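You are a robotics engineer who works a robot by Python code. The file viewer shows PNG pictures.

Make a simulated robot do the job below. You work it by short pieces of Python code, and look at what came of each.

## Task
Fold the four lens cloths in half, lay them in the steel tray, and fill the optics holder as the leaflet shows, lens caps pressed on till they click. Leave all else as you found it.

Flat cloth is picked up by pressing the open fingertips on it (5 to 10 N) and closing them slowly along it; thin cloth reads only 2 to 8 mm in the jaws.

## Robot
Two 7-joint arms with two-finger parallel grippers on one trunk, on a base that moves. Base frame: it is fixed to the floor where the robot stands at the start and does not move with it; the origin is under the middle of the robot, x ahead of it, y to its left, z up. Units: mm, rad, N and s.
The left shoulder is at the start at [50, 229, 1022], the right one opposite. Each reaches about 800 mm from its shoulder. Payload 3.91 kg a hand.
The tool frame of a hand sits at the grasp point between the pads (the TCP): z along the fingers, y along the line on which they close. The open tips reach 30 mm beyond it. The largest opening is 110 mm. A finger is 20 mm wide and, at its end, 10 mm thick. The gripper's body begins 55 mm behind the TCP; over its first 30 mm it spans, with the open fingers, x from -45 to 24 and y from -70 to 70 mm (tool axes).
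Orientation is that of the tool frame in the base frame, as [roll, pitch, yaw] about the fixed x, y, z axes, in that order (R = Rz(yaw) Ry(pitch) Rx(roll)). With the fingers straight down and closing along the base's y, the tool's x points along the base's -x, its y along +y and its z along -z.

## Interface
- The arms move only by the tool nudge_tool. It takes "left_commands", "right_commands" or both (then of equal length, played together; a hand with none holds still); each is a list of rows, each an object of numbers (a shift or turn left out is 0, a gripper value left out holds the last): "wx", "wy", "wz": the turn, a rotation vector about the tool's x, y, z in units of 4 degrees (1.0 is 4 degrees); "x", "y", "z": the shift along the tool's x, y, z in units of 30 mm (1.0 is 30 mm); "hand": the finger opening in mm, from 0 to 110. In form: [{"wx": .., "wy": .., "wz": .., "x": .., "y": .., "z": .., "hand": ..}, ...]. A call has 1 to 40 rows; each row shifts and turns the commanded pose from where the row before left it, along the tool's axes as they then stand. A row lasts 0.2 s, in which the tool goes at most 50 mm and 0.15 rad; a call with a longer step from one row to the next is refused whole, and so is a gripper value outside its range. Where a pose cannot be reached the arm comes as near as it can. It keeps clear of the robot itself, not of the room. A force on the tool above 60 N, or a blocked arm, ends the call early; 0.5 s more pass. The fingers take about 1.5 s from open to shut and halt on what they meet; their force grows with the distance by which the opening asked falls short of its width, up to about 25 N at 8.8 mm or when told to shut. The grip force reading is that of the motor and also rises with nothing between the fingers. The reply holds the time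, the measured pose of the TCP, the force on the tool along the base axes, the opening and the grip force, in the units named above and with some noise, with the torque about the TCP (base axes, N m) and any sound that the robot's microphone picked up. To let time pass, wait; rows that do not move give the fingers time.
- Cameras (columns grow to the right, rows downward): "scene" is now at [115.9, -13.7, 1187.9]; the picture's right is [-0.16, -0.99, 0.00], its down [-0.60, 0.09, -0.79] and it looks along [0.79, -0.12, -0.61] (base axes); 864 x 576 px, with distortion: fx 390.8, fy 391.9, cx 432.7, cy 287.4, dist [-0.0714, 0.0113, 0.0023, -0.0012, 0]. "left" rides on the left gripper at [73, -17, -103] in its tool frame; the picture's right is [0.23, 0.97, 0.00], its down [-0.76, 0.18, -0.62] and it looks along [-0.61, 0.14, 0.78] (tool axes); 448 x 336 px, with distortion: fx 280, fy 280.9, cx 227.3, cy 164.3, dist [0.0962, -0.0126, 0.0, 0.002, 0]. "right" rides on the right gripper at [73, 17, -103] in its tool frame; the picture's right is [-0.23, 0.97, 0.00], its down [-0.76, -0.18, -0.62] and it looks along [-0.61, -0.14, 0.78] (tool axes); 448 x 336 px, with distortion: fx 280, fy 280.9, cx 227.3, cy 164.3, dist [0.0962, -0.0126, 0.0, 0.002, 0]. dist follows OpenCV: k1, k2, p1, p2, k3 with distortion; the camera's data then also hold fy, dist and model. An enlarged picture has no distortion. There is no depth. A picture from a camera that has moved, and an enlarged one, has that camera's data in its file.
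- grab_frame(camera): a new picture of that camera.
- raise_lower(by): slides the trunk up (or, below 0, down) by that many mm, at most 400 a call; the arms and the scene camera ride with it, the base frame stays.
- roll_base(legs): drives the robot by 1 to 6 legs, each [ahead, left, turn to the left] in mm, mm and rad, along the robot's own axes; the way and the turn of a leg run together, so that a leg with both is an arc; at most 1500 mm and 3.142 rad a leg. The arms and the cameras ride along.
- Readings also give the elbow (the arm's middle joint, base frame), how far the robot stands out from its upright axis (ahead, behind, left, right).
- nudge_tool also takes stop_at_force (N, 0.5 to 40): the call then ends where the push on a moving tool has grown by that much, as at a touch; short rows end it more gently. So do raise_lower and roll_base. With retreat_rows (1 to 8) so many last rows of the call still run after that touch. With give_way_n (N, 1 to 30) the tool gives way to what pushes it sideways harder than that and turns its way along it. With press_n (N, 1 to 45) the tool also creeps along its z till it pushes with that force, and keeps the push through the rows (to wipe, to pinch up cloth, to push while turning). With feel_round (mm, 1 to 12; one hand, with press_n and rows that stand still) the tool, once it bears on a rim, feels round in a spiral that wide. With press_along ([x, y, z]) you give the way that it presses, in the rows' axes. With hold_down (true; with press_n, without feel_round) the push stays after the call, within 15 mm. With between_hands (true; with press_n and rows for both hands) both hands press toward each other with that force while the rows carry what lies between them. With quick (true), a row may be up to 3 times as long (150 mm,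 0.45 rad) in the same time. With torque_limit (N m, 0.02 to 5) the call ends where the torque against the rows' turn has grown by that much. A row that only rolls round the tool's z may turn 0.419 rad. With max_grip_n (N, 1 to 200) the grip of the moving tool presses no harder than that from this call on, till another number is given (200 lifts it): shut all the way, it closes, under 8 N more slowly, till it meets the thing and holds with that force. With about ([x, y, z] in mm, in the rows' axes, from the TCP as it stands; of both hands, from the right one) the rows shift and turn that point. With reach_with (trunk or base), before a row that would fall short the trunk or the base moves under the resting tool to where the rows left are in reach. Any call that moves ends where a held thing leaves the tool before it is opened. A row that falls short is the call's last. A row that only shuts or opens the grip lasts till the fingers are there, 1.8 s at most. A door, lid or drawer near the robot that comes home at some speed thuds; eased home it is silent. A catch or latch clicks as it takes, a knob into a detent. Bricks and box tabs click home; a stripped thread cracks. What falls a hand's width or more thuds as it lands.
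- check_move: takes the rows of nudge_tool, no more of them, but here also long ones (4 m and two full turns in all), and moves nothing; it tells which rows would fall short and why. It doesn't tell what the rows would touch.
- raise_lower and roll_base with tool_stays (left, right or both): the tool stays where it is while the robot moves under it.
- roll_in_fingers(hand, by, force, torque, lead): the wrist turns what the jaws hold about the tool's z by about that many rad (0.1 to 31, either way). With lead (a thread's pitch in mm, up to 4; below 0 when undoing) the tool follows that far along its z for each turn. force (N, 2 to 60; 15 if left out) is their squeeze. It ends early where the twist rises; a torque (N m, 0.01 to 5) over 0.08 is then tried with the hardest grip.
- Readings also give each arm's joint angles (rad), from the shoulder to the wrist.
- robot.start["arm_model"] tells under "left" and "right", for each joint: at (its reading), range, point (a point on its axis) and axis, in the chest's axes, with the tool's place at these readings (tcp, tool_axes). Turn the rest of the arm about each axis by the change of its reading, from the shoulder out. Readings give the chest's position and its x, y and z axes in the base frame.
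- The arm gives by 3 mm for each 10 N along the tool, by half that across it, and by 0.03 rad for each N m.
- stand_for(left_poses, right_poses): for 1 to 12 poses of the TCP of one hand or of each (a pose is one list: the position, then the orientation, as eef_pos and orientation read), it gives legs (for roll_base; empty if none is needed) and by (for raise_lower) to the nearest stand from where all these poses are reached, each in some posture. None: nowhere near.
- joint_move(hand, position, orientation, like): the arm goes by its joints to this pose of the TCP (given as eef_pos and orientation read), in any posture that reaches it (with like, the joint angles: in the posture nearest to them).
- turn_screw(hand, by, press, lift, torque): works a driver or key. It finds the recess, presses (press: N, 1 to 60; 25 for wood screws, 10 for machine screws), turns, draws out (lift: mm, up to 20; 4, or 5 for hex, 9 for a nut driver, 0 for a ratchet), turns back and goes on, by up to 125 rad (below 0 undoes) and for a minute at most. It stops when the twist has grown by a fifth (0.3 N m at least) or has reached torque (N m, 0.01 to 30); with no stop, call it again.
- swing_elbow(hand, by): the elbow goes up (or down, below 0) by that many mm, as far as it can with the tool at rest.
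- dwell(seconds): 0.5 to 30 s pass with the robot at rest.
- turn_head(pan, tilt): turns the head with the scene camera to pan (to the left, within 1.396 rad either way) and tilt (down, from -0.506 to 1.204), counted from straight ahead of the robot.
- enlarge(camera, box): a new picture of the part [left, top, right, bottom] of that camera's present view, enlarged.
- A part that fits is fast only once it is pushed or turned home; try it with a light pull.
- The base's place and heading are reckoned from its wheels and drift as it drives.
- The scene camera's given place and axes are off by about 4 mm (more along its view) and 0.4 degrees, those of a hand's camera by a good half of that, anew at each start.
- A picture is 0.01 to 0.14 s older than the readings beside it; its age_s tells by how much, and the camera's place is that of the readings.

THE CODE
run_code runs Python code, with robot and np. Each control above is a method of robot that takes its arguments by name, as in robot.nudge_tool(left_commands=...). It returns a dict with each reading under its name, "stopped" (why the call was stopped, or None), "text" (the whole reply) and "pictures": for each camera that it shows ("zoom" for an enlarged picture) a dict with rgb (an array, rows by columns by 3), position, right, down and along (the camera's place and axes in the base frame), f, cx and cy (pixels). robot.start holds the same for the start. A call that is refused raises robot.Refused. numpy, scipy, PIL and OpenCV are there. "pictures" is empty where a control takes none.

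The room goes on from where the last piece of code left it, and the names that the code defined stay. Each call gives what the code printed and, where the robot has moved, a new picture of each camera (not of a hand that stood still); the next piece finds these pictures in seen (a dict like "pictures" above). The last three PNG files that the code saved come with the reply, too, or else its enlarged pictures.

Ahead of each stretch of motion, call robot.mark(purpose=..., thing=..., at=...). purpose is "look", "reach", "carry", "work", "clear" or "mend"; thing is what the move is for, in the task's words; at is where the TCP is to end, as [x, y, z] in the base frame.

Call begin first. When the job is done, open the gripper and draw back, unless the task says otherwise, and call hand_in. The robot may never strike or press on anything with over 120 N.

Request:
begin()

```text
The code runs in /workdir/runs/start0.
time: 0.0
left_eef_pos: [471.6, 100.9, 1016.1]
left_orientation: [3.14, -0.005, 3.141]
left_contact_force: [0.0, 0.0, 0.0]
left_moment: [0.0, 0.0, 0.0]
left_width: 109.9
left_grasp_force: 0.1
left_joint angles: [2.096, 0.443, -1.738, 1.475, -1.103, 1.686, -2.122]
left_elbow: [301.0, 343.9, 1163.9]
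right_eef_pos: [371.9, -301.7, 1077.1]
right_orientation: [-3.14, -0.009, -3.138]
right_contact_force: [0.0, 0.0, 0.0]
right_moment: [0.0, 0.0, 0.0]
right_width: 109.9
right_grasp_force: 0.0
right_joint angles: [-0.239, 2.299, 0.63, 1.792, -0.812, 1.667, -2.564]
right_elbow: [117.0, -452.9, 1227.1]
trunk travel left (down, up): [-242.0, 261.0]
robot x, y, heading: [-0.3, 1.7, -0.004]
stands out: [520.0, 300.0, 410.0, 530.0]
chest position: [-0.1, -0.0, 1021.9]
chest axes: [[1.0, 0.0, 0.0], [0.0, 1.0, 0.0], [0.0, 0.0, 1.0]]
head pan, tilt: [-0.157, 0.653]
at 0 s; pictures: scene, right, left
```

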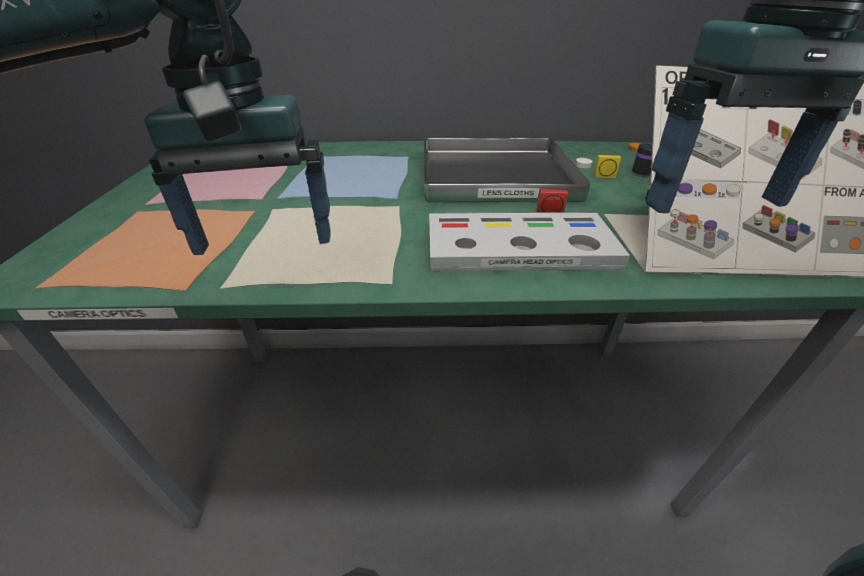

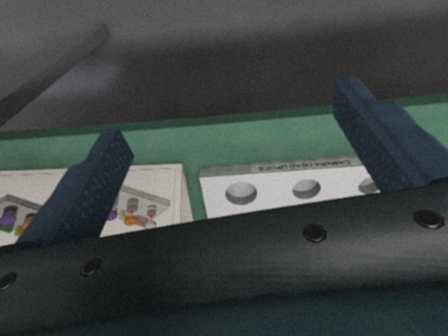

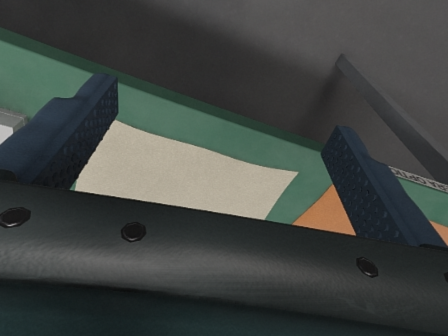

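```python
import numpy as np, cv2
from PIL import Image
print(robot.start.keys())
for k,v in robot.start['pictures'].items():
    print(k,{a:b for a,b in v.items() if a!='rgb'})
print(robot.start['arm_model'])
z=robot.enlarge(camera='scene',box=[620,50,864,290])
Image.fromarray(z['pictures']['zoom']['rgb']).save('z1.png')
print({a:b for a,b in z['pictures']['zoom'].items() if a!='rgb'})
z=robot.enlarge(camera='scene',box=[410,120,680,290])
Image.fromarray(z['pictures']['zoom']['rgb']).save('z2.png')
z=robot.enlarge(camera='scene',box=[20,120,420,330])
Image.fromarray(z['pictures']['zoom']['rgb']).save('z3.png')
```

```text
dict_keys(['stopped', 'text', 'time', 'left_eef_pos', 'left_orientation', 'left_contact_force', 'left_moment', 'left_width', 'left_grasp_force', 'left_joint angles', 'left_elbow', 'right_eef_pos', 'right_orientation', 'right_contact_force', 'right_moment', 'right_width', 'right_grasp_force', 'right_joint angles', 'right_elbow', 'trunk travel left (down, up)', 'robot x, y, heading', 'stands out', 'chest position', 'chest axes', 'head pan, tilt', 'pictures', 'arm_model'])
scene {'position': array([ 115.9,  -13.7, 1187.9]), 'right': array([-0.1556, -0.9878,  0.    ]), 'down': array([-0.5995,  0.0945, -0.7948]), 'along': array([ 0.7851, -0.1237, -0.6069]), 'f': 390.8, 'cx': 432.7, 'cy': 287.4, 'fy': 391.9, 'dist': array([-0.0714,  0.0113,  0.0023, -0.0012,  0.    ]), 'model': 'radial', 'age_s': 0.028}
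right {'position': array([ 299.8, -283.9, 1181.5]), 'right': array([ 0.224 ,  0.9746, -0.0034]), 'down': array([ 0.7681, -0.1745,  0.6161]), 'along': array([ 0.5998, -0.1407, -0.7877]), 'f': 280.0, 'cx': 227.3, 'cy': 164.3, 'fy': 280.9, 'dist': array([ 0.0962, -0.0126,  0.    ,  0.002 ,  0.    ]), 'model': 'radial', 'age_s': 0.032}
left {'position': array([ 398.8,   84.7, 1119.3]), 'right': array([-0.2276,  0.9737,  0.0025]), 'down': array([0.7645, 0.177 , 0.6199]), 'along': array([ 0.6032,  0.143 , -0.7847]), 'f': 280.0, 'cx': 227.3, 'cy': 164.3, 'fy': 280.9, 'dist': array([ 0.0962, -0.0126,  0.    ,  0.002 ,  0.    ]), 'model': 'radial', 'age_s': 0.039}
{'left': {'at': [2.09649, 0.44349, -1.73748, 1.47498, -1.10375, 1.68634, -2.12302], 'range': [[-1.15192, 2.96706], [-0.40143, 2.56563], [-2.56563, 2.56563], [0.03491, 2.51327], [-2.86234, 2.86234], [-2.00713, 2.00713], [-3.00197, 3.00197]], 'point': [[50.0, 164.6, 0.0], [50.0, 229.0, 0.0], [122.7, 268.9, 42.2], [301.2, 344.2, 141.9], [366.0, 273.3, 161.5], [472.5, 100.8, 184.4], [472.2, 100.8, 129.4]], 'axis': [[0.0, -1.0, 0.0], [-0.5019, 0.0, 0.8649], [-0.7813, -0.4291, -0.4533], [0.4333, 0.1499, -0.8887], [-0.5219, 0.8456, -0.1119], [0.8511, 0.5249, -0.0031], [0.0044, -0.0014, 1.0]], 'slides': [False, False, False, False, False, False, False], 'tcp': [471.6, 101.0, -5.6], 'tool_axes': [[-1.0, -0.0005, 0.0044], [-0.0005, 1.0, 0.0014], [-0.0044, 0.0014, -1.0]]}, 'right': {'at': [-0.23981, 2.29912, 0.63024, 1.79245, -0.81228, 1.66714, -2.56371], 'range': [[-1.15192, 2.96706], [-0.40143, 2.56563], [-2.56563, 2.56563], [0.03491, 2.51327], [-2.86234, 2.86234], [-2.00713, 2.00713], [-3.00197, 3.00197]], 'point': [[50.0, -164.6, 0.0], [50.0, -229.0, 0.0], [64.7, -298.4, 60.1], [116.8, -452.5, 205.1], [203.7, -412.9, 227.2], [373.6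, -301.3, 245.0], [373.1, -301.4, 190.0]], 'axis': [[0.0, -1.0, 0.0], [-0.9714, 0.0, 0.2375], [0.158, -0.7463, 0.6465], [-0.4293, 0.5377, 0.7257], [0.8327, 0.5467, 0.0875], [-0.5491, 0.8358, 0.0038], [-0.0093, -0.0015, -1.0]], 'slides': [False, False, False, False, False, False, False], 'tcp': [371.8, -301.6, 55.0], 'tool_axes': [[-1.0, -0.0033, 0.0094], [-0.0033, 1.0, -0.0015], [-0.0093, -0.0015, -1.0]]}}
{'position': array([ 115.9,  -13.7, 1187.9]), 'right': array([-0.1556, -0.9878,  0.    ]), 'down': array([-0.5995,  0.0945, -0.7948]), 'along': array([ 0.7851, -0.1237, -0.6069]), 'f': 838.6, 'cx': -182.3, 'cy': 570.7, 'age_s': 0.028}
at 0 s; pictures: z1.png, z2.png, z3.png
```

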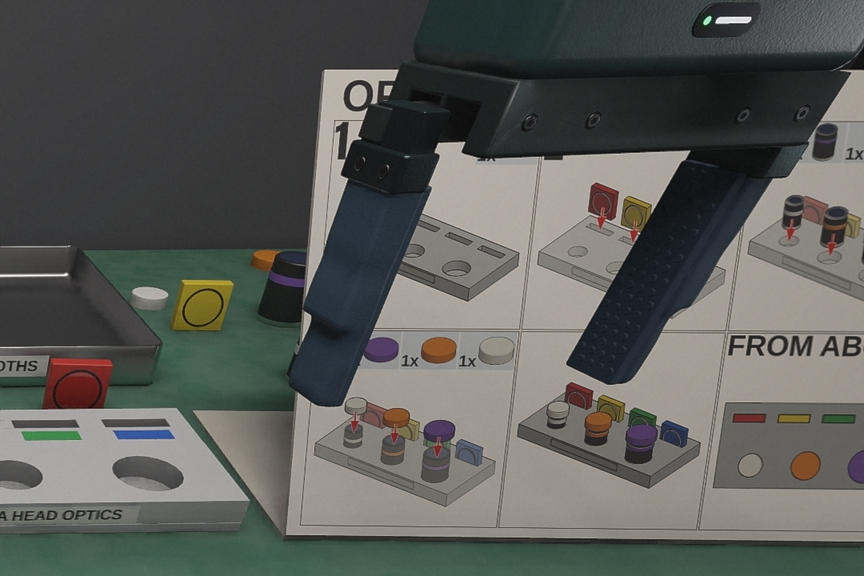

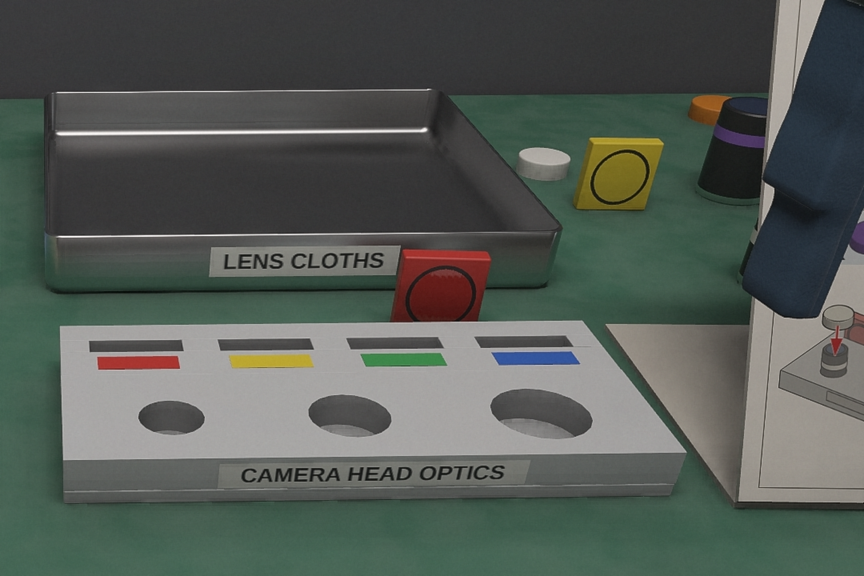

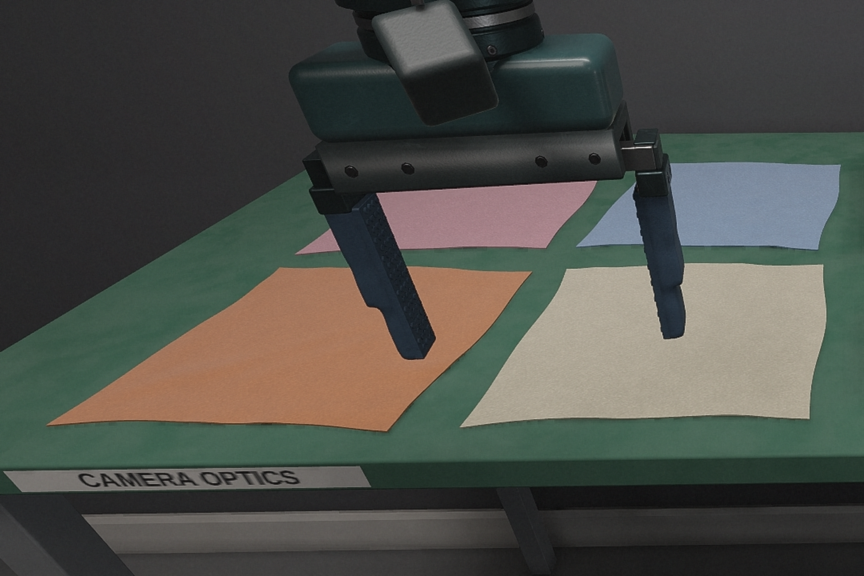

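```python
from scipy.spatial.transform import Rotation as Rot
def ray(p,u,v):
    f=p['f']; fy=p.get('fy',f)
    if 'dist' in p and p['dist'] is not None:
        K=np.array([[f,0,p['cx']],[0,fy,p['cy']],[0,0,1.]])
        xy=cv2.undistortPointsIter(np.array([[[u,v]]],float),K,np.array(p['dist'],float),None,None,(3,50,1e-9))[0,0]
    else: xy=np.array([(u-p['cx'])/f,(v-p['cy'])/fy])
    d=xy[0]*np.array(p['right'])+xy[1]*np.array(p['down'])+np.array(p['along'])
    return np.array(p['position'],float),d/np.linalg.norm(d)
def onz(p,u,v,z):
    o,d=ray(p,u,v); return o+d*(z-o[2])/d[2]
def proj(p,X):
    X=np.atleast_2d(np.array(X,float))-p['position']
    x=X@p['right']/(X@p['along']); y=X@p['down']/(X@p['along'])
    if 'dist' in p and p['dist'] is not None:
        k1,k2,p1,p2,k3=p['dist']; r2=x*x+y*y; s=1+k1*r2+k2*r2*r2+k3*r2**3
        x,y=x*s+2*p1*x*y+p2*(r2+2*x*x), y*s+p1*(r2+2*y*y)+2*p2*x*y
    return np.stack([p['cx']+p['f']*x,p['cy']+p.get('fy',p['f'])*y],1)
def tri(*obs):
    A=np.zeros((3,3));b=np.zeros(3);rs=[]
    for p,u,v in obs:
        o,d=ray(p,u,v);M=np.eye(3)-np.outer(d,d);A+=M;b+=M@o;rs.append((o,M))
    X=np.linalg.solve(A,b)
    return X,[round(float(np.linalg.norm(M@(X-o))),1) for o,M in rs]
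np.set_printoptions(precision=1,suppress=True)
S0=robot.start['pictures']
def zoom(cam,box,name=None):
    p=robot.enlarge(camera=cam,box=[int(b) for b in box])['pictures']['zoom']
    if name: Image.fromarray(p['rgb']).save(name)
    return p
print(tri((S0['scene'],394,287),(S0['left'],115,120)))
print(tri((S0['scene'],221,288),(S0['left'],298,172)))
print(tri((S0['scene'],187,290),(S0['left'],333,183)))
print(tri((S0['scene'],584,242),(S0['right'],241,192)))
print(tri((S0['scene'],523,242),(S0['right'],306,188)))
print(tri((S0['scene'],646,272),(S0['right'],182,164)))
```

```text
(array([608.5, -20.9, 807.6]), [10.7, 10.7])
(array([595.4, 219.5, 853.4]), [0.9, 0.9])
(array([606.4, 272.7, 848. ]), [0.5, 0.5])
(array([ 590.1, -328.6,  878.2]), [3.3, 3.3])
(array([ 604.8, -233.9,  876.9]), [3.8, 3.8])
(array([ 533.2, -406.9,  855.7]), [0.6, 0.6])
at 0 s; pictures: none, as the robot has not moved
```

```python
def ortho(p,z,xr,yr,s=1.0,name=None,grid=50):
    xs=np.arange(xr[1],xr[0],-1/s); ys=np.arange(yr[1],yr[0],-1/s)
    X,Y=np.meshgrid(xs,ys,indexing='ij')
    P=np.stack([X.ravel(),Y.ravel(),np.full(X.size,z)],1)
    uv=proj(p,P).astype(np.float32)
    dep=(P-p['position'])@p['along']
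    uv[dep<=0]=-10
    im=cv2.remap(p['rgb'],uv[:,0].reshape(X.shape),uv[:,1].reshape(X.shape),cv2.INTER_CUBIC)
    if grid:
        im=im.copy()
        for x in np.arange(np.ceil(xr[0]/grid)*grid,xr[1],grid):
            r=int(round((xr[1]-x)*s)); cv2.line(im,(0,r),(12,r),(255,255,0),1); cv2.putText(im,str(int(x)),(14,r+4),0,0.35,(255,255,0),1)
            for y in np.arange(np.ceil(yr[0]/grid)*grid,yr[1],grid):
                c=int(round((yr[1]-y)*s)); cv2.drawMarker(im,(c,r),(255,255,0),cv2.MARKER_CROSS,5,1)
        for y in np.arange(np.ceil(yr[0]/grid)*grid,yr[1],grid):
            c=int(round((yr[1]-y)*s)); cv2.putText(im,str(int(y)),(c-14,10),0,0.35,(255,255,0),1)
    if name: Image.fromarray(im).save(name)
    return im
ortho(S0['scene'],850,(400,1150),(-800,600),0.9,'o1.png');
```

```text
at 0 s; pictures: o1.png
```

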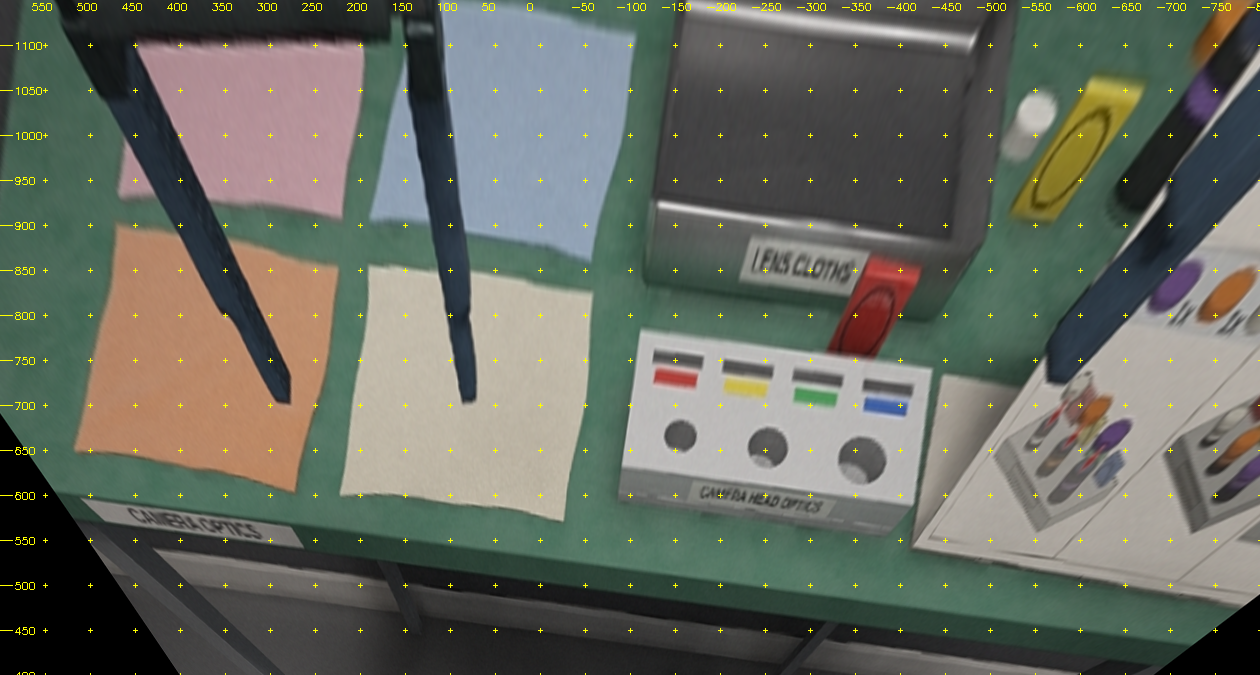

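```python
robot.mark(purpose='look',thing='leaflet and optics parts',at=[372,-302,1077])
r=robot.turn_head(pan=-0.7,tilt=0.5)
print(r['text'])
```

```text
time: 1.4
left_eef_pos: [471.6, 101.0, 1016.1]
left_orientation: [3.14, -0.005, 3.141]
left_contact_force: [0.0, 0.0, 0.1]
left_moment: [0.0, 0.0, 0.0]
left_width: 109.9
left_grasp_force: 0.0
left_joint angles: [2.096, 0.443, -1.738, 1.475, -1.103, 1.686, -2.122]
left_elbow: [301.0, 343.9, 1163.9]
right_eef_pos: [371.9, -301.7, 1077.1]
right_orientation: [-3.14, -0.009, -3.138]
right_contact_force: [0.0, -0.2, -0.1]
right_moment: [0.02, 0.0, 0.0]
right_width: 109.9
right_grasp_force: 0.0
right_joint angles: [-0.239, 2.299, 0.63, 1.792, -0.812, 1.667, -2.564]
right_elbow: [117.1, -452.1, 1226.9]
trunk travel left (down, up): [-242.0, 261.0]
robot x, y, heading: [-0.3, 1.7, -0.004]
stands out: [520.0, 300.0, 410.0, 530.0]
chest position: [-0.1, -0.0, 1021.9]
chest axes: [[1.0, 0.0, 0.0], [0.0, 1.0, 0.0], [0.0, 0.0, 1.0]]
head pan, tilt: [-0.702, 0.499]
at 1 s; pictures: scene
```

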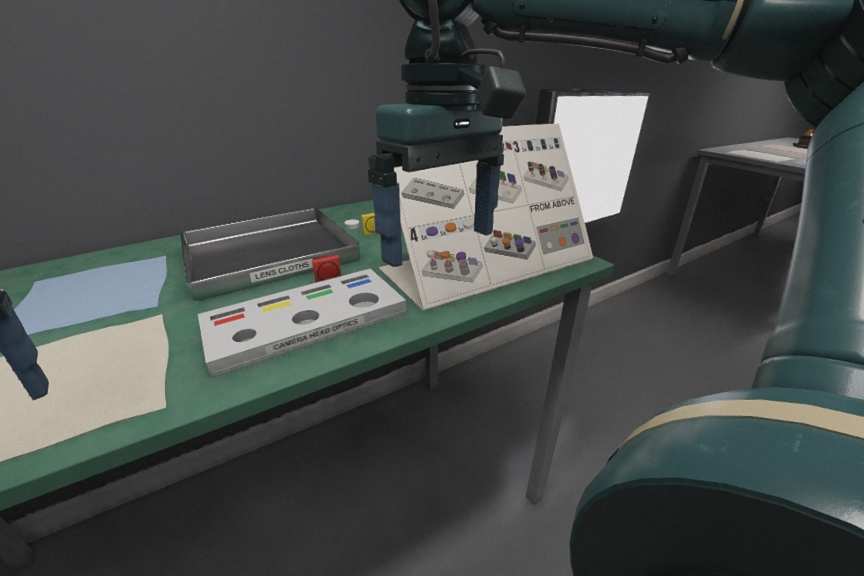

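```python
S1=seen['scene']
Z=zoom('scene',[390,110,620,320],'z1.png')
Z2=zoom('scene',[480,120,610,270],'z2.png')
for u,v in [(423,308),(594,259),(613,265),(590,255),(380,268)]:
    print(onz(S1,u,v,850))
print(S1['position'])
```

```text
[ 546.5 -415.1  850. ]
[ 462.6 -831.3  850. ]
[ 419.7 -835.2  850. ]
[ 479.9 -844.3  850. ]
[ 726.2 -445.8  850. ]
[  99.6  -59.4 1201.6]
at 1 s; pictures: z1.png, z2.png
```

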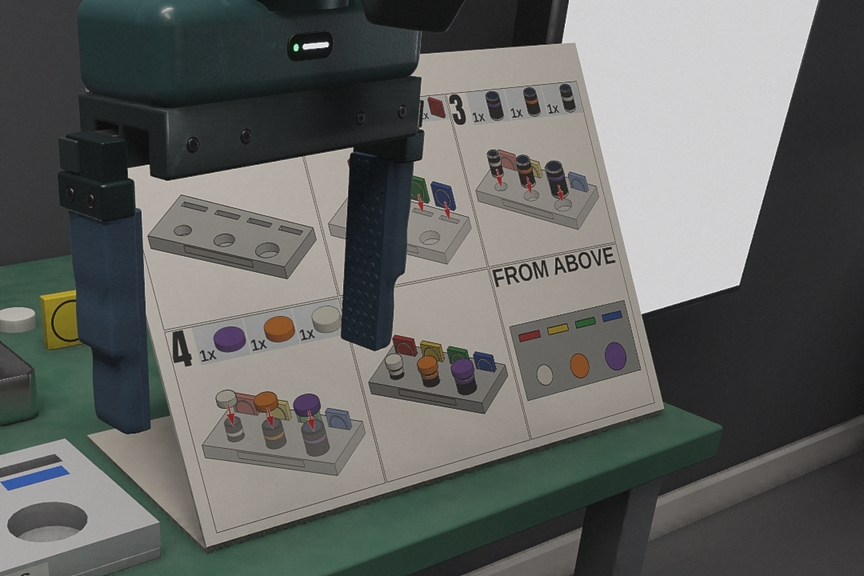

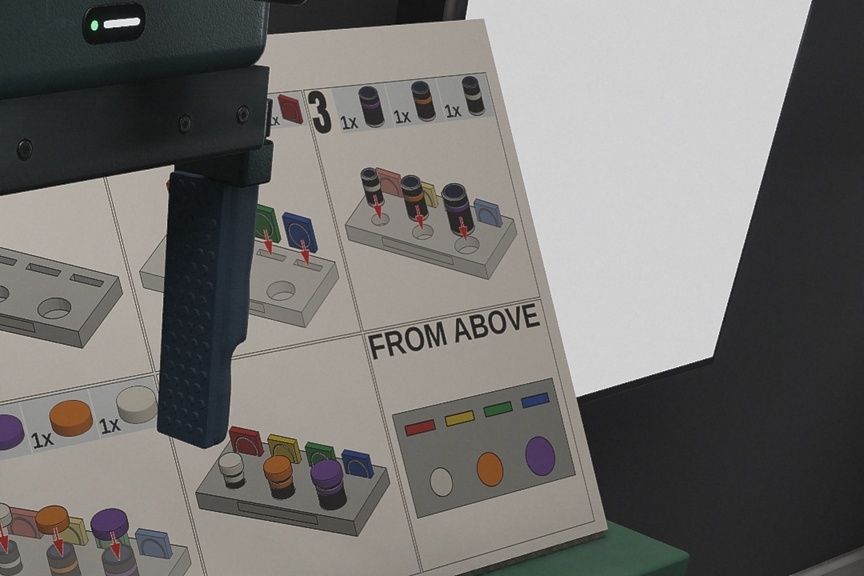

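```python
robot.mark(purpose='look',thing='room between the base and the table',at=[372,-302,1077])
r=robot.turn_head(pan=0.0,tilt=1.2)
```

```text
at 3 s; pictures: scene
```

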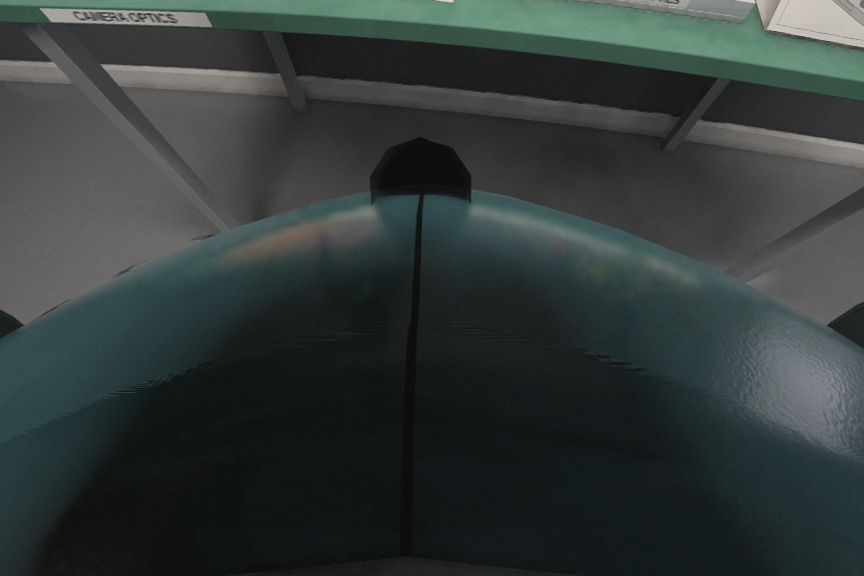

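```python
S2=seen['scene']
print(S2['position'],S2['along'])
print(tri((S0['scene'],360,568),(S2,420,138)))
print(ray(S2,420,192),ray(S2,420,138))
# table edge
E=[onz(S0['scene'],u,v,850) for u,v in [(20,308),(200,305),(400,303),(600,302),(850,298)]]
print(np.array(E))
print('legs',onz(S0['scene'],192,527,0),onz(S0['scene'],680,515,0),onz(S0['scene'],258,362,0),onz(S0['scene'],608,354,0))
for x in (600,650,700,750):
  try:
    r=robot.stand_for(left_poses=[[x,110,880,np.pi,0,np.pi/2]],right_poses=[[x,-110,880,np.pi,0,-np.pi/2]])
    print(x,r['text'] if isinstance(r,dict) else r)
  except Exception as e: print(e)
```

```text
[  85.7   -0.1 1147.5] [ 0.4 -0.  -0.9]
(array([ 151.2,    0.9, 1075.4]), [1.9, 1.9])
(array([  85.7,   -0.1, 1147.5]), array([ 0.6,  0. , -0.8])) (array([  85.7,   -0.1, 1147.5]), array([ 0.7,  0. , -0.7]))
[[ 599.7  507.6  850. ]
 [ 564.3  239.9  850. ]
 [ 525.6  -33.4  850. ]
 [ 484.9 -305.3  850. ]
 [ 433.  -696.1  850. ]]
legs [650.9 597.7   0. ] [ 460.2 -802.9    0. ] [1272.8  521.4    0. ] [1091.4 -905.3    0. ]
600 legs: [[75.0, 0.0, 0.0]]
by: 0.0
650 legs: [[150.0, 0.0, 0.0]]
by: 0.0
700 legs: [[225.0, 0.0, 0.0]]
by: 0.0
750 legs: [[225.0, 0.0, 0.0]]
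by: 0.0
at 3 s; pictures: scene
```

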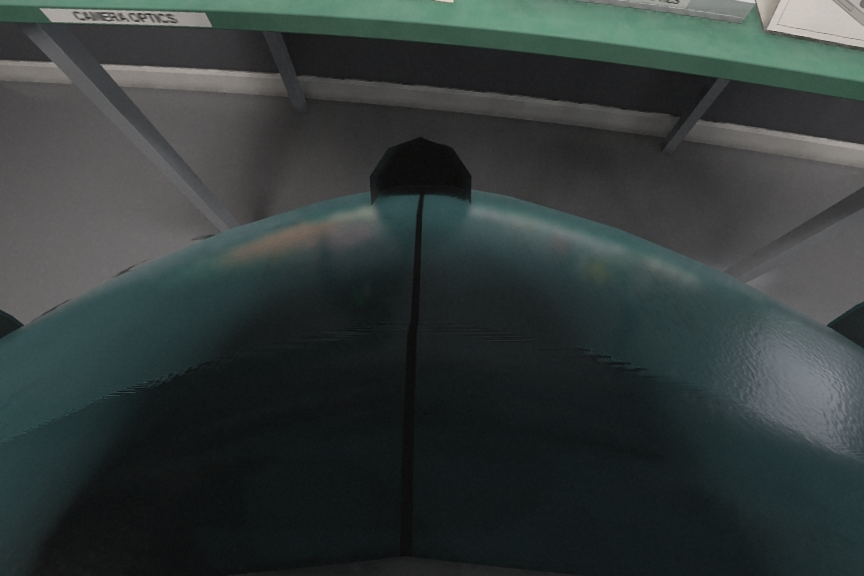

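```python
TH=-0.1376
def Rz(a): return Rot.from_euler('z',a).as_matrix()
def W(u,v,z): return Rz(TH)@np.array([u,v,z],float)
def Tb(P): return (Rz(-TH)@np.array(P,float).T).T
def ortho(p,z,xr,yr,s=1.0,name=None,grid=50):
    xs=np.arange(xr[1],xr[0],-1/s); ys=np.arange(yr[1],yr[0],-1/s)
    X,Y=np.meshgrid(xs,ys,indexing='ij')
    P=np.stack([X.ravel(),Y.ravel(),np.full(X.size,z)],1)@Rz(TH).T
    uv=proj(p,P).astype(np.float32)
    dep=(P-p['position'])@p['along']
    rr=np.linalg.norm(P-p['position'],axis=1)
    uv[dep<=0.45*rr]=-10
    im=cv2.remap(p['rgb'],uv[:,0].reshape(X.shape),uv[:,1].reshape(X.shape),cv2.INTER_CUBIC)
    if grid:
        im=im.copy()
        for x in np.arange(np.ceil(xr[0]/grid)*grid,xr[1],grid):
            r=int(round((xr[1]-x)*s)); cv2.line(im,(0,r),(12,r),(255,255,0),1); cv2.putText(im,str(int(x)),(14,r+4),0,0.35,(255,255,0),1)
            for y in np.arange(np.ceil(yr[0]/grid)*grid,yr[1],grid):
                c=int(round((yr[1]-y)*s)); cv2.drawMarker(im,(c,r),(255,255,0),cv2.MARKER_CROSS,5,1)
        for y in np.arange(np.ceil(yr[0]/grid)*grid,yr[1],grid):
            c=int(round((yr[1]-y)*s)); cv2.putText(im,str(int(y)),(c-14,10),0,0.35,(255,255,0),1)
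    if name: Image.fromarray(im).save(name)
    return im
ortho(S0['scene'],850,(480,1350),(-650,700),0.9,'o1.png')
ortho(S1,850,(480,1350),(-850,400),0.9,'o2.png')
for a,b in [((425,139),(181,231)),((547,138),(315,209)),((590,183),(358,244)),((424,186),(188,283)),((429,214),(197,314)),((598,212),(371,268)),((628,254),(405,298)),((430,257),(206,362))]:
    X,e=tri((S0['scene'],*a),(S1,*b)); print(Tb(X),e,Tb(onz(S0['scene'],*a,890)),Tb(onz(S0['scene'],*a,880)))
```

```text
[1160.4    3.1  883. ] [1.7, 1.7] [1130.5    2.9  890. ] [1164.5    2.9  880. ]
[1237.3 -346.3  859.4] [3.3, 3.3] [1143.  -315.7  890. ] [1177.5 -326.3  880. ]
[ 802.8 -307.   904.8] [1.5, 1.5] [ 842.7 -324.4  890. ] [ 867.1 -335.3  880. ]
[899.4   6.2 860.4] [0.9, 0.9] [826.7   5.7 890. ] [850.5   5.8 880. ]
[735.5  -2.8 876.7] [0.2, 0.2] [708.5  -2.6 890. ] [728.4  -2.7 880. ]
[ 730.2 -301.2  881.8] [0.7, 0.7] [ 715.1 -293.5  890. ] [ 735.2 -303.4  880. ]
[ 623.8 -315.7  863.3] [0.3, 0.3] [ 581.5 -289.3  890. ] [ 597.1 -299.1  880. ]
[610.   -2.8 868.4] [0.0, 0.0] [576.7  -2.5 890. ] [592.1  -2.7 880. ]
at 3 s; pictures: o1.png, o2.png
```

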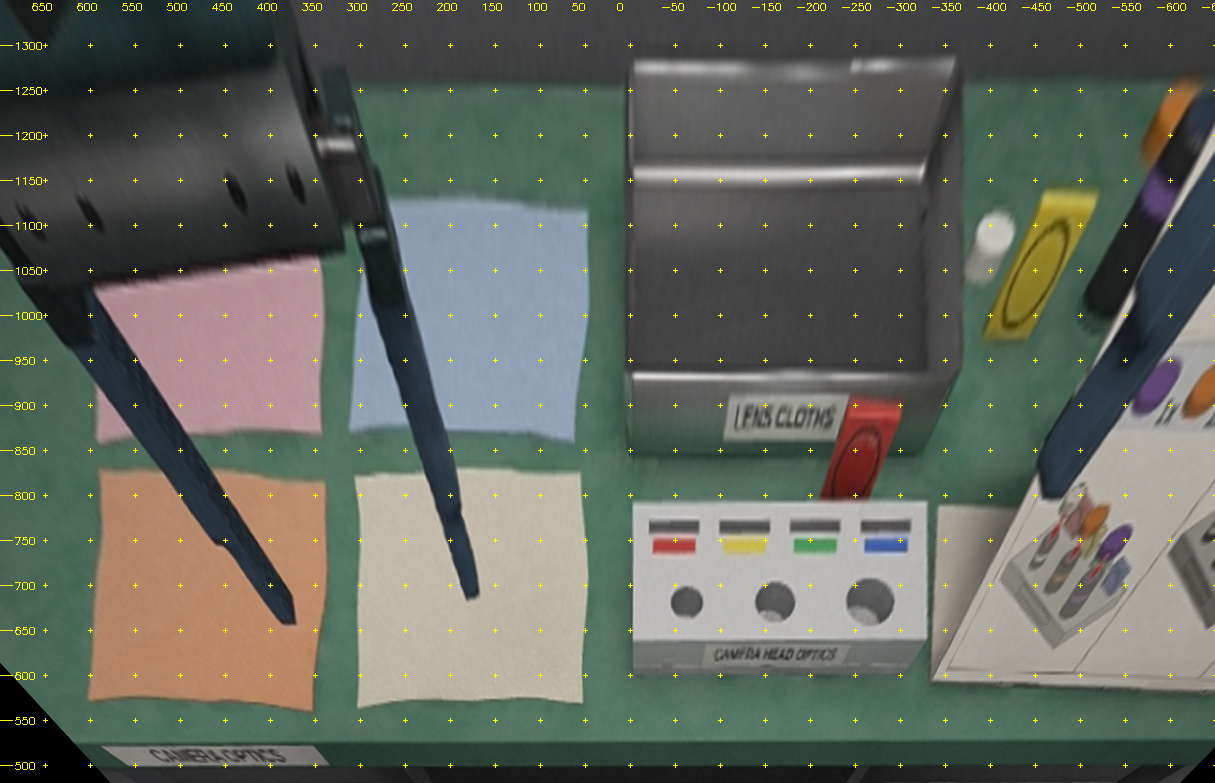

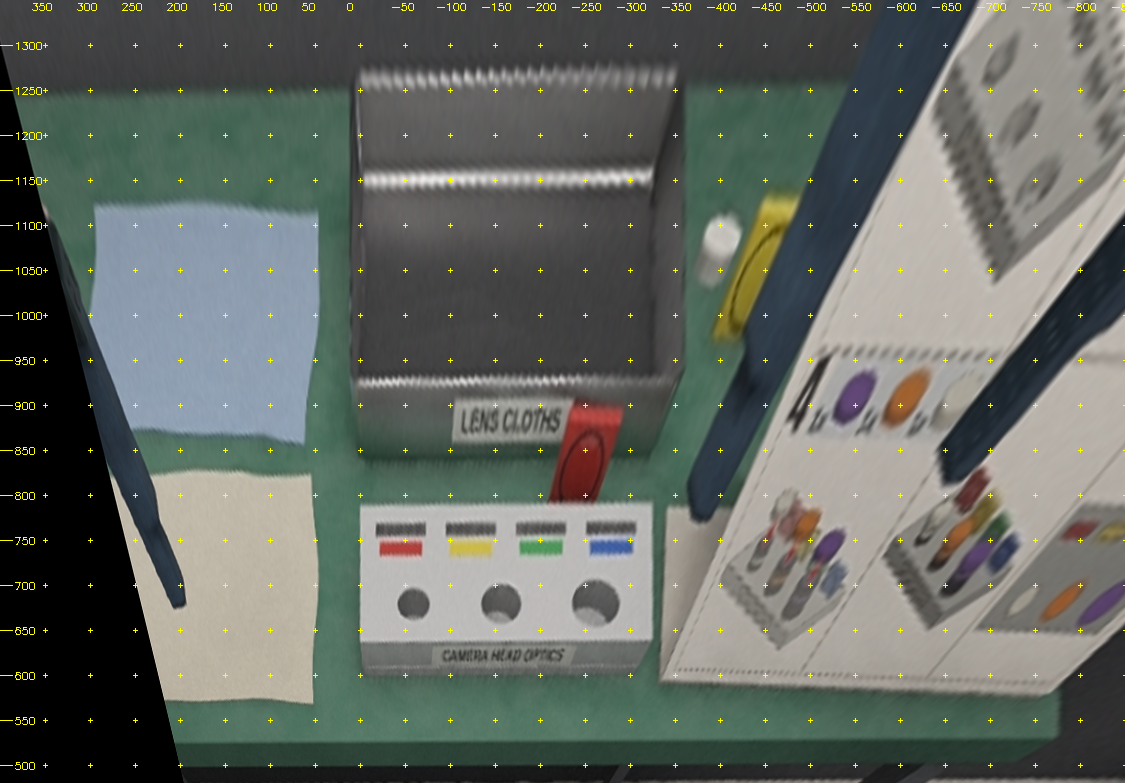

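```python
def onv(p,u,v,vv):
    o,d=ray(p,u,v); o=Tb(o); d=Tb(d); return o+d*(vv-o[1])/d[1]
def onu(p,u,v,uu):
    o,d=ray(p,u,v); o=Tb(o); d=Tb(d); return o+d*(uu-o[0])/d[0]
print('leaflet TL',onv(S0['scene'],657,66,-333),'BL',Tb(onz(S0['scene'],646,272,852)),'TR',onv(S1,559,124,-757),'BR',Tb(onz(S1,594,259,852)))
AM=robot.start['arm_model']
def fk(side,q,full=False):
    m=AM[side]; R=np.eye(3); t=np.zeros(3); pts=[];axs=[]
    for i in range(7):
        p=R@np.array(m['point'][i])+t; a=R@np.array(m['axis'][i]); a/=np.linalg.norm(a)
        pts.append(p);axs.append(a)
        Ri=Rot.from_rotvec(a*(q[i]-m['at'][i])).as_matrix()
        R=Ri@R; t=Ri@(t-p)+p
    tcp=R@np.array(m['tcp'])+t; Rt=R@np.array(m['tool_axes']).T
    return (tcp,Rt,np.array(pts),np.array(axs)) if full else (tcp,Rt)
for s in('left','right'):
    print(fk(s,np.zeros(7),True))
last=r0=robot.dwell if False else None
```

```text
leaflet TL [ 729.7 -333.  1116.7] BL [ 589.9 -333.5  852. ] TR [ 719.1 -757.  1115.4] BR [ 569.6 -755.9  852. ]
(array([  50.,  229., -800.]), array([[-1., -0.,  0.],
       [-0.,  1., -0.],
       [-0., -0., -1.]]), array([[  50. ,  164.6,    0. ],
       [  50. ,  229. ,    0. ],
       [  50. ,  229. ,  -93. ],
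       [  70. ,  228.9, -310. ],
       [  50. ,  228.9, -406. ],
       [  50. ,  228.9, -610. ],
       [  49.9,  229. , -665. ]]), array([[ 0., -1.,  0.],
       [ 1.,  0.,  0.],
       [-0.,  0.,  1.],
       [-0., -1., -0.],
       [-0., -0.,  1.],
       [-0., -1., -0.],
       [-0.,  0.,  1.]]))
(array([  50. , -228.9, -800. ]), array([[-1.,  0., -0.],
       [ 0.,  1.,  0.],
       [ 0.,  0., -1.]]), array([[  50. , -164.6,    0. ],
       [  50. , -229. ,    0. ],
       [  50. , -229. ,  -93. ],
       [  70. , -229. , -310. ],
       [  50. , -229. , -405.9],
       [  50. , -229. , -610. ],
       [  50. , -229. , -665. ]]), array([[ 0., -1.,  0.],
       [-1.,  0., -0.],
       [-0.,  0., -1.],
       [-0., -1., -0.],
       [ 0.,  0., -1.],
       [-0., -1., -0.],
       [-0.,  0., -1.]]))
at 3 s; pictures: none, as the robot has not moved
```

```python
ST={}
def upd(r):
    global ST
    ST={k:v for k,v in r.items() if k!='pictures'} if 'left_eef_pos' in r else ST
    return r
def pose(side):
    return np.array(ST[side+'_eef_pos'],float),Rot.from_euler('xyz',ST[side+'_orientation']).as_matrix()
def brief(r=None):
    r=r or ST
    print('t',r['time'],'stopped:',r.get('stopped'),'| base',Tb([*r['robot x, y, heading'][:2],0])[:2],round(r['robot x, y, heading'][2]-TH,3),'chest z',r['chest position'][2])
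    for s in('left','right'):
        R=Rz(-TH)@Rot.from_euler('xyz',r[s+'_orientation']).as_matrix()
        print(' ',s,'T',Tb(r[s+'_eef_pos']),'x',[round(float(a),3) for a in R[:,0]],'z',[round(float(a),3) for a in R[:,2]],'F',Tb(r[s+'_contact_force']),'M',[round(float(a),2) for a in Tb(r[s+'_moment'])],'w',r[s+'_width'],'g',r[s+'_grasp_force'],'elb',Tb(r[s+'_elbow']),'q',[round(float(a),2) for a in r[s+'_joint angles']])
    known=('time:','left_','right_','trunk travel','robot x','stands out','chest ','head pan')
    ex=[l for l in r['text'].split('\n') if not l.startswith(known)]
    if ex: print('  TEXT:',' | '.join(ex))
def ori(xdeg,tilt=0.0,side=0.0):
    # tool down, tool x at heading xdeg in the table frame; tilt: fingers point ahead (+u); side: fingers point left (+v)
    a=np.radians(xdeg); x=np.array([np.cos(a),np.sin(a),0]); z=np.array([0,0,-1.]); y=np.cross(z,x)
    R=np.stack([x,y,z],1)
    R=Rot.from_euler('x',np.radians(side)).as_matrix()@Rot.from_euler('y',-np.radians(tilt)).as_matrix()@R
    return Rz(TH)@R
def rows_from(p0,R0,path):
    rows=[]
    for p,R,h in path:
        t=R0.T@(p-p0)/30; w=Rot.from_matrix(R0.T@R).as_rotvec()/np.radians(4)
        row=dict(x=float(t[0]),y=float(t[1]),z=float(t[2]),wx=float(w[0]),wy=float(w[1]),wz=float(w[2]))
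        if h is not None: row['hand']=float(h)
        rows.append(row); p0,R0=p,R
    return rows
def seg(p0,R0,p1,R1,n,h=None):
    w=Rot.from_matrix(R0.T@R1).as_rotvec()
    return [(p0+(p1-p0)*k/n,R0@Rot.from_rotvec(w*k/n).as_matrix(),h) for k in range(1,n+1)]
def plan(wps,start=None,step=40,rot=0.14):
    # wps: list of dict side->(pos in table frame, R, hand); optional 'n','step'
    sides=[s for s in('left','right') if any(s in w for w in wps)]
    cur={s:(start[s] if start else pose(s)) for s in sides}; c0=dict(cur); paths={s:[] for s in sides}
    for w in wps:
        n=1;tg={}
        for s in sides:
            if s in w:
                p,R,h=w[s]; p=cur[s][0] if p is None else W(*p); R=cur[s][1] if R is None else R
            else: p,R,h=cur[s][0],cur[s][1],None
            tg[s]=(p,R,h)
            n=max(n,int(np.ceil(np.linalg.norm(p-cur[s][0])/w.get('step',step))),int(np.ceil(np.linalg.norm(Rot.from_matrix(cur[s][1].T@R).as_rotvec())/rot)))
        n=max(n,w.get('n',1))
        for s in sides:
            paths[s]+=seg(*cur[s],tg[s][0],tg[s][1],n,tg[s][2]); cur[s]=tg[s][:2]
    return {s+'_commands':rows_from(*c0[s],paths[s]) for s in sides}
def check(wps,**k):
    c=plan(wps,**k); n=len(next(iter(c.values())))
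    r=robot.check_move(**c); print(n,'rows:',r['text']); return r
def go(wps,step=40,rot=0.14,show=True,**k):
    c=plan(wps,step=step,rot=rot); n=len(next(iter(c.values())))
    assert n<=40,n
    r=upd(robot.nudge_tool(**c,**k))
    if show: brief(r)
    return r
robot.mark(purpose='reach',thing='cream lens cloth',at=[472,101,1146])
r=upd(robot.raise_lower(by=130)); brief()
wp=[{'left':((420,260,1100),ori(-80),70),'right':((400,-150,1150),ori(140),70)},
    {'left':((420,330,1060),ori(5),50),'right':((420,-100,1100),ori(98),50)}]
check(wp)
```

```text
t 5.0 stopped: None | base [-0.5  1.6] 0.134 chest z 1151.9
  left T [ 453.3  164.9 1145.5] x [-0.99, -0.139, 0.005] z [-0.005, 0.001, -1.0] F [ 0.  -0.1  0. ] M [0.02, 0.0, 0.0] w 109.9 g 0.0 elb [ 250.9  381.9 1294.1] q [2.1, 0.44, -1.74, 1.48, -1.1, 1.69, -2.12]
  right T [ 410. -248. 1206.] x [-0.99, -0.141, 0.011] z [-0.011, -0.003, -1.0] F [-0.1 -0.1 -0.2] M [0.01, -0.01, 0.0] w 109.9 g 0.1 elb [ 177.9 -432.6 1357.2] q [-0.24, 2.3, 0.63, 1.79, -0.81, 1.67, -2.56]
23 rows: every row is in reach
at 5 s; pictures: scene, right, left
```

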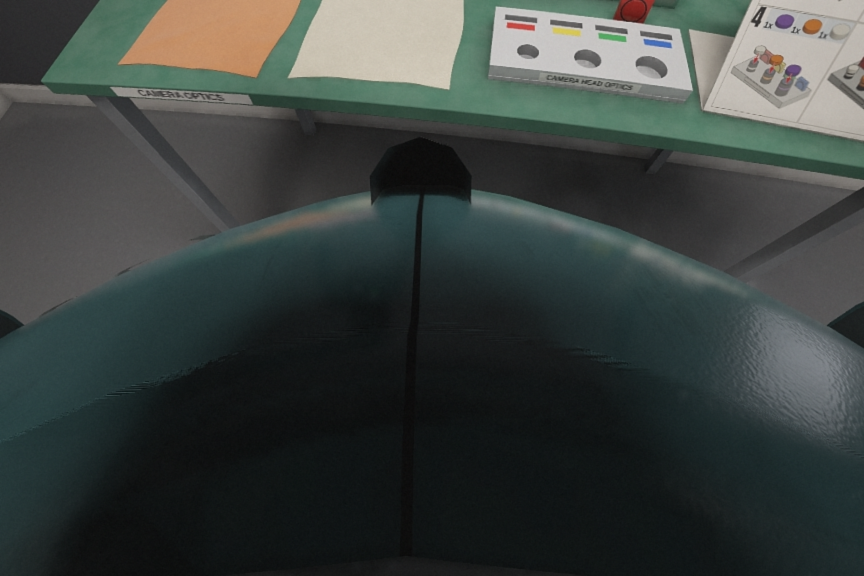

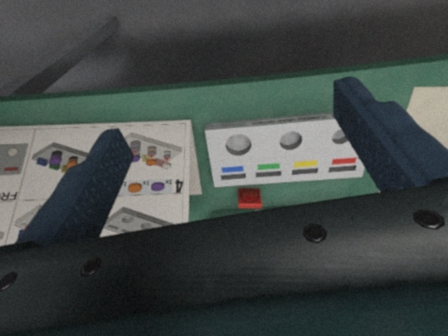

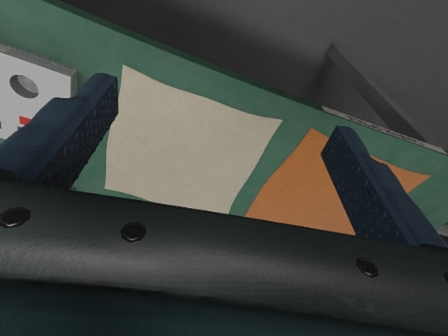

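```python
def base():
    b=ST['robot x, y, heading']; return np.array([*Tb([b[0],b[1],0])[:2],b[2]-TH])
def virt(stand,wps,dz=0):
    b=base(); out=[]
    Rr=Rz(b[2]-stand[2])
    for w in wps:
        o={}
        for s,v in w.items():
            if s in('left','right'):
                p,R,h=v
                o[s]=(Rr@(np.array(p,float)-[stand[0],stand[1],dz])+[b[0],b[1],0],Rr@R,h)
            else:o[s]=v
        out.append(o)
    return out
def vcheck(stand,wps,pre=[],dz=0):
    c=plan(pre+virt(stand,wps,dz),step=2000,rot=1.6); n=len(next(iter(c.values())))
    r=robot.check_move(**c); print(n,'rows:',r['text'])
pre=[{'left':((400,240,1120),ori(-80),70),'right':((400,-150,1150),ori(140),70)},
    {'left':((380,260,1120),ori(5),50),'right':((400,-100,1100),ori(98),50)}]
def both(u,v,z,tilt=0,h=None,sep=200,**k):
    return dict(left=((u,v+sep/2,z),ori(90,tilt),h),right=((u,v-sep/2,z),ori(90,tilt),h),**k)
for stand in [(350,-60,-0.1),(330,-60,-0.1),(350,-20,-0.1),(350,-110,0)]:
    print(stand)
    vcheck(stand,[both(698,176,1000),both(698,176,880),both(698,176,1050),both(900,-60,1060,20),both(1100,-160,1010,45),both(1050,-160,930,35),both(990,-160,890,20)],pre)
```

```text
(350, -60, -0.1)
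11 rows: right hand would fall short: row 4, 5, 6, 7, 8, 9, 10, 11 (row 4: joint 1, 2 at its end (1 is at the shoulder); short by 105.0 mm and 0.017 rad; another posture of the arm reaches the last pose; with reach_with the robot looks for a place from which the rows are in reach)
(330, -60, -0.1)
11 rows: right hand would fall short: row 4, 5, 6, 7, 8, 9, 10, 11 (row 4: joint 1, 2 at its end (1 is at the shoulder); short by 107.0 mm and 0.017 rad; another posture of the arm reaches the last pose; with reach_with the robot looks for a place from which the rows are in reach)
(350, -20, -0.1)
11 rows: right hand would fall short: row 4, 5, 6, 7, 8, 9, 10, 11 (row 4: joint 1, 2 at its end (1 is at the shoulder); short by 85.0 mm and 0.017 rad; another posture of the arm reaches the last pose; with reach_with the robot looks for a place from which the rows are in reach)
(350, -110, 0)
11 rows: right hand would fall short: row 4, 5, 6, 7, 8, 9, 10, 11 (row 4: joint 1, 2 at its end (1 is at the shoulder); short by 114.0 mm and 0.0 rad; another posture of the arm reaches the last pose; with reach_with the robot looks for a place from which the rows are in reach)
at 5 s; pictures: scene
```

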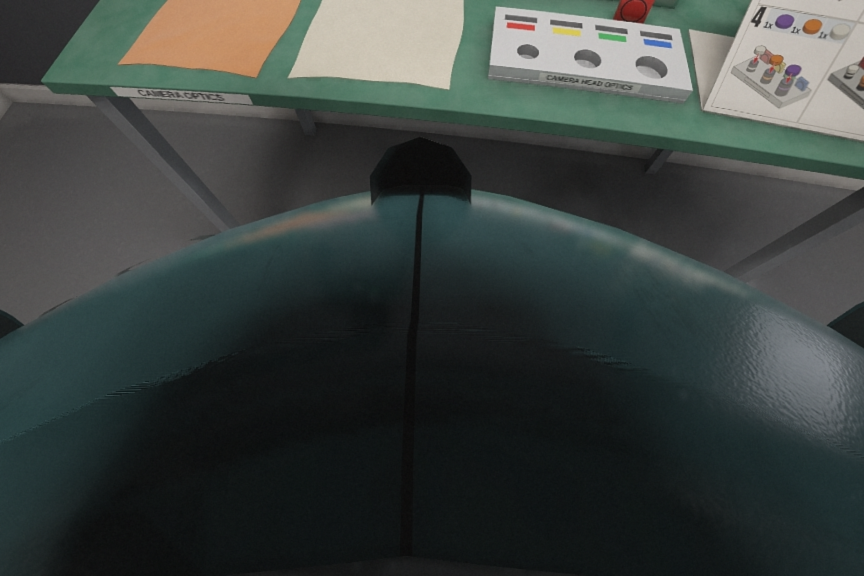

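```python
from scipy.optimize import least_squares
LO=np.array([r[0] for r in AM['left']['range']]);HI=np.array([r[1] for r in AM['left']['range']])
def to_chest(stand,cz,p,R):
    Rr=Rz(-stand[2]); return Rr@(np.array(p,float)-[stand[0],stand[1],cz]),Rr@Rz(-TH)@R
def from_chest(stand,cz,P): return (Rz(stand[2])@np.array(P).T).T+[stand[0],stand[1],cz]
def ik(side,stand,cz,p,R,q0,wq=1.0,ez=None):
    pc,Rc=to_chest(stand,cz,p,R); q0=np.clip(q0,LO+0.03,HI-0.03)
    def f(q):
        t,Rt,pts,_=fk(side,q,True)
        e=[t-pc,Rot.from_matrix(Rt@Rc.T).as_rotvec()*300,(q-q0)*wq]
        if ez is not None: e.append([(pts[3][2]+cz-ez)*0.05])
        return np.concatenate(e)
    s=least_squares(f,q0,bounds=(LO+0.02,HI-0.02)); t,Rt,pts,_=fk(side,s.x,True)
    return s.x,np.linalg.norm(s.fun[:6]),from_chest(stand,cz,pts)
def fq(q): return [round(float(a),2) for a in q]
def both(u,v,z,tilt=0,h=None,sep=200,**k):
    return dict(left=((u,v+sep/2,z),ori(90,tilt),h),right=((u,v-sep/2,z),ori(-90,tilt),h),**k)
seq=[both(698,176,1000),both(698,176,880),both(698,176,1050),both(900,-60,1060,20),both(1100,-160,1010,45),both(1050,-160,930,35),both(990,-160,890,20)]
for stand in [(350,-60,-0.1)]:
  for s in('left','right'):
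    q=np.array([1.6,0.5,-1.3,1.5,-1.1,1.5,2.0])
    for w in seq:
        q,e,pts=ik(s,stand,1152,w[s][0],w[s][1],q)
        print(s,w[s][0],round(e,1),fq(q),'elb',pts[3],'wr',pts[5])
```

```text
left (698, 276.0, 1000) 0.0 [1.52, 1.58, -1.38, 2.25, -1.48, 1.68, 2.34] elb [ 470.8  469.8 1154.9] wr [ 698.   276.1 1190. ]
left (698, 276.0, 880) 0.0 [1.29, 1.55, -1.6, 2.21, -1.76, 1.33, 2.36] elb [ 479.   468.3 1144.1] wr [ 698.   276.1 1070. ]
left (698, 276.0, 1050) 0.0 [1.62, 1.54, -1.29, 2.21, -1.37, 1.83, 2.36] elb [ 481.2  467.9 1158.8] wr [ 698.   276.1 1240. ]
left (900, 40.0, 1060) 0.0 [1.66, 0.63, -1.41, 1.67, -1.8, 1.62, 2.69] elb [ 699.5  301.4 1177.4] wr [ 835.1   40.1 1238.6]
left (1100, -60.0, 1010) 0.0 [1.57, 0.05, -1.6, 0.7, -2.15, 1.01, 2.5] elb [ 731.3  128.4 1150.2] wr [ 965.7  -59.9 1144.4]
left (1050, -60.0, 930) 0.0 [1.47, 0.13, -1.62, 0.89, -2.12, 1.09, 2.59] elb [ 731.5  152.8 1120.1] wr [ 941.1  -59.9 1085.7]
left (990, -60.0, 890) 0.0 [1.42, 0.17, -1.59, 0.99, -1.96, 1.25, 2.56] elb [ 729.8  165.6 1106. ] wr [ 925.1  -59.9 1068.6]
right (698, 76.0, 1000) 0.0 [2.11, -0.33, -1.94, 1.41, -0.93, 1.18, 2.98] elb [ 637.4 -199.8 1293.2] wr [ 698.   76. 1190.]
right (698, 76.0, 880) 14.9 [1.85, -0.38, -2.1, 1.37, -1.1, 1.02, 2.98] elb [ 662.1 -189.4 1218.6] wr [ 710.8   68.6 1072.1]
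right (698, 76.0, 1050) 0.0 [2.14, -0.29, -1.83, 1.37, -0.93, 1.31, 2.98] elb [ 634.4 -210.6 1305. ] wr [ 698.   76. 1240.]
right (900, -160.0, 1060) 0.0 [2.12, 0.24, -2.1, 1.44, -1.27, 1.11, 2.56] elb [ 635.3 -375.1 1303.5] wr [ 835.  -159.9 1238.5]
right (1100, -260.0, 1010) 0.0 [1.74, 0.12, -2.15, 0.66, -1.42, 0.66, 2.14] elb [ 680.7 -343.2 1192.3] wr [ 965.6 -259.9 1144.4]
right (1050, -260.0, 930) 0.0 [1.71, 0.19, -2.22, 0.88, -1.44, 0.68, 2.26] elb [ 677.1 -366.  1183.3] wr [ 941.  -259.9 1085.6]
right (990, -260.0, 890) 0.0 [1.7, 0.24, -2.2, 0.99, -1.32, 0.86, 2.2] elb [ 673.4 -380.8 1180.4] wr [ 925.  -259.9 1068.5]
at 5 s; pictures: none, as the robot has not moved
```

```python
def both(u,v,z,tilt=0,h=None,sep=200,**k):
    return dict(left=((u,v+sep/2,z),ori(90,tilt),h),right=((u,v-sep/2,z),ori(90,tilt),h),**k)
b=base(); print(b)
w=virt((250,176,0),[both(690,176,1050,sep=260)])[0]
print(w['right'][0],w['left'][0])
q0=np.array(ST['right_joint angles'])
for seed in ([1.9,0.5,-1.7,1.5,-1.1,1.5,-0.7],[1.2,0.7,-1.0,1.5,-1.1,1.5,-0.7]):
    q1,e,pts=ik('right',b,1152,w['right'][0],w['right'][1],np.array(seed))
    print(fq(q1),e,pts[3])
    for a in np.linspace(0,1,7):
        t,Rt,pts,_=fk('right',q0+(q1-q0)*a,True); print('   ',from_chest(b,1152,t),from_chest(b,1152,pts[3]),Rt[:,2])
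```

```text
[-0.5  1.6  0.1]
[ 452.9  -68.6 1050. ] [ 418.2  189.1 1050. ]
[1.97, 0.62, -1.8, 1.79, -1.25, 1.51, -0.44] 0.002988917940892881 [ 343.6 -348.5 1251.5]
    [ 408.  -247.7 1206.2] [ 175.7 -431.3 1357. ] [-0. -0. -1.]
    [ 401.2 -346.5 1182.2] [ 118.1 -493.4 1291.6] [ 0.1  0.2 -1. ]
    [ 407.  -366.7 1119. ] [ 114.6 -522.9 1203.8] [ 0.1  0.4 -0.9]
    [ 433.1 -306.6 1065.5] [ 165.6 -516.6 1135.2] [ 0.1  0.6 -0.8]
    [ 452.6 -203.2 1046.2] [ 245.8 -478.9 1118.4] [-0.1  0.6 -0.8]
    [ 451.4 -109.9 1046. ] [ 316.6 -419.1 1162.7] [-0.1  0.4 -0.9]
    [ 452.9  -68.6 1050. ] [ 343.6 -348.5 1251.5] [ 0. -0. -1.]
[1.54, 0.6, -1.25, 1.79, -1.53, 1.87, -0.38] 0.003215830884578282 [ 364.7 -341.7 1150.1]
    [ 408.  -247.7 1206.2] [ 175.7 -431.3 1357. ] [-0. -0. -1.]
    [ 400.  -346.5 1182.9] [ 127.6 -491.7 1292. ] [ 0.1  0.1 -1. ]
    [ 399.2 -380.4 1121.4] [ 121.7 -521.6 1206. ] [ 0.1  0.3 -1. ]
    [ 419.1 -344.3 1060.6] [ 161.4 -517.4 1129.1] [ 0.   0.4 -0.9]
    [ 445.2 -258.3 1029.9] [ 232.7 -481.1 1087.8] [-0.1  0.4 -0.9]
    [ 457.4 -156.2 1031.7] [ 309.8 -419.4 1096. ] [-0.1  0.3 -1. ]
    [ 452.9  -68.6 1050. ] [ 364.7 -341.7 1150.1] [ 0. -0. -1.]
at 5 s; pictures: none, as the robot has not moved
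```

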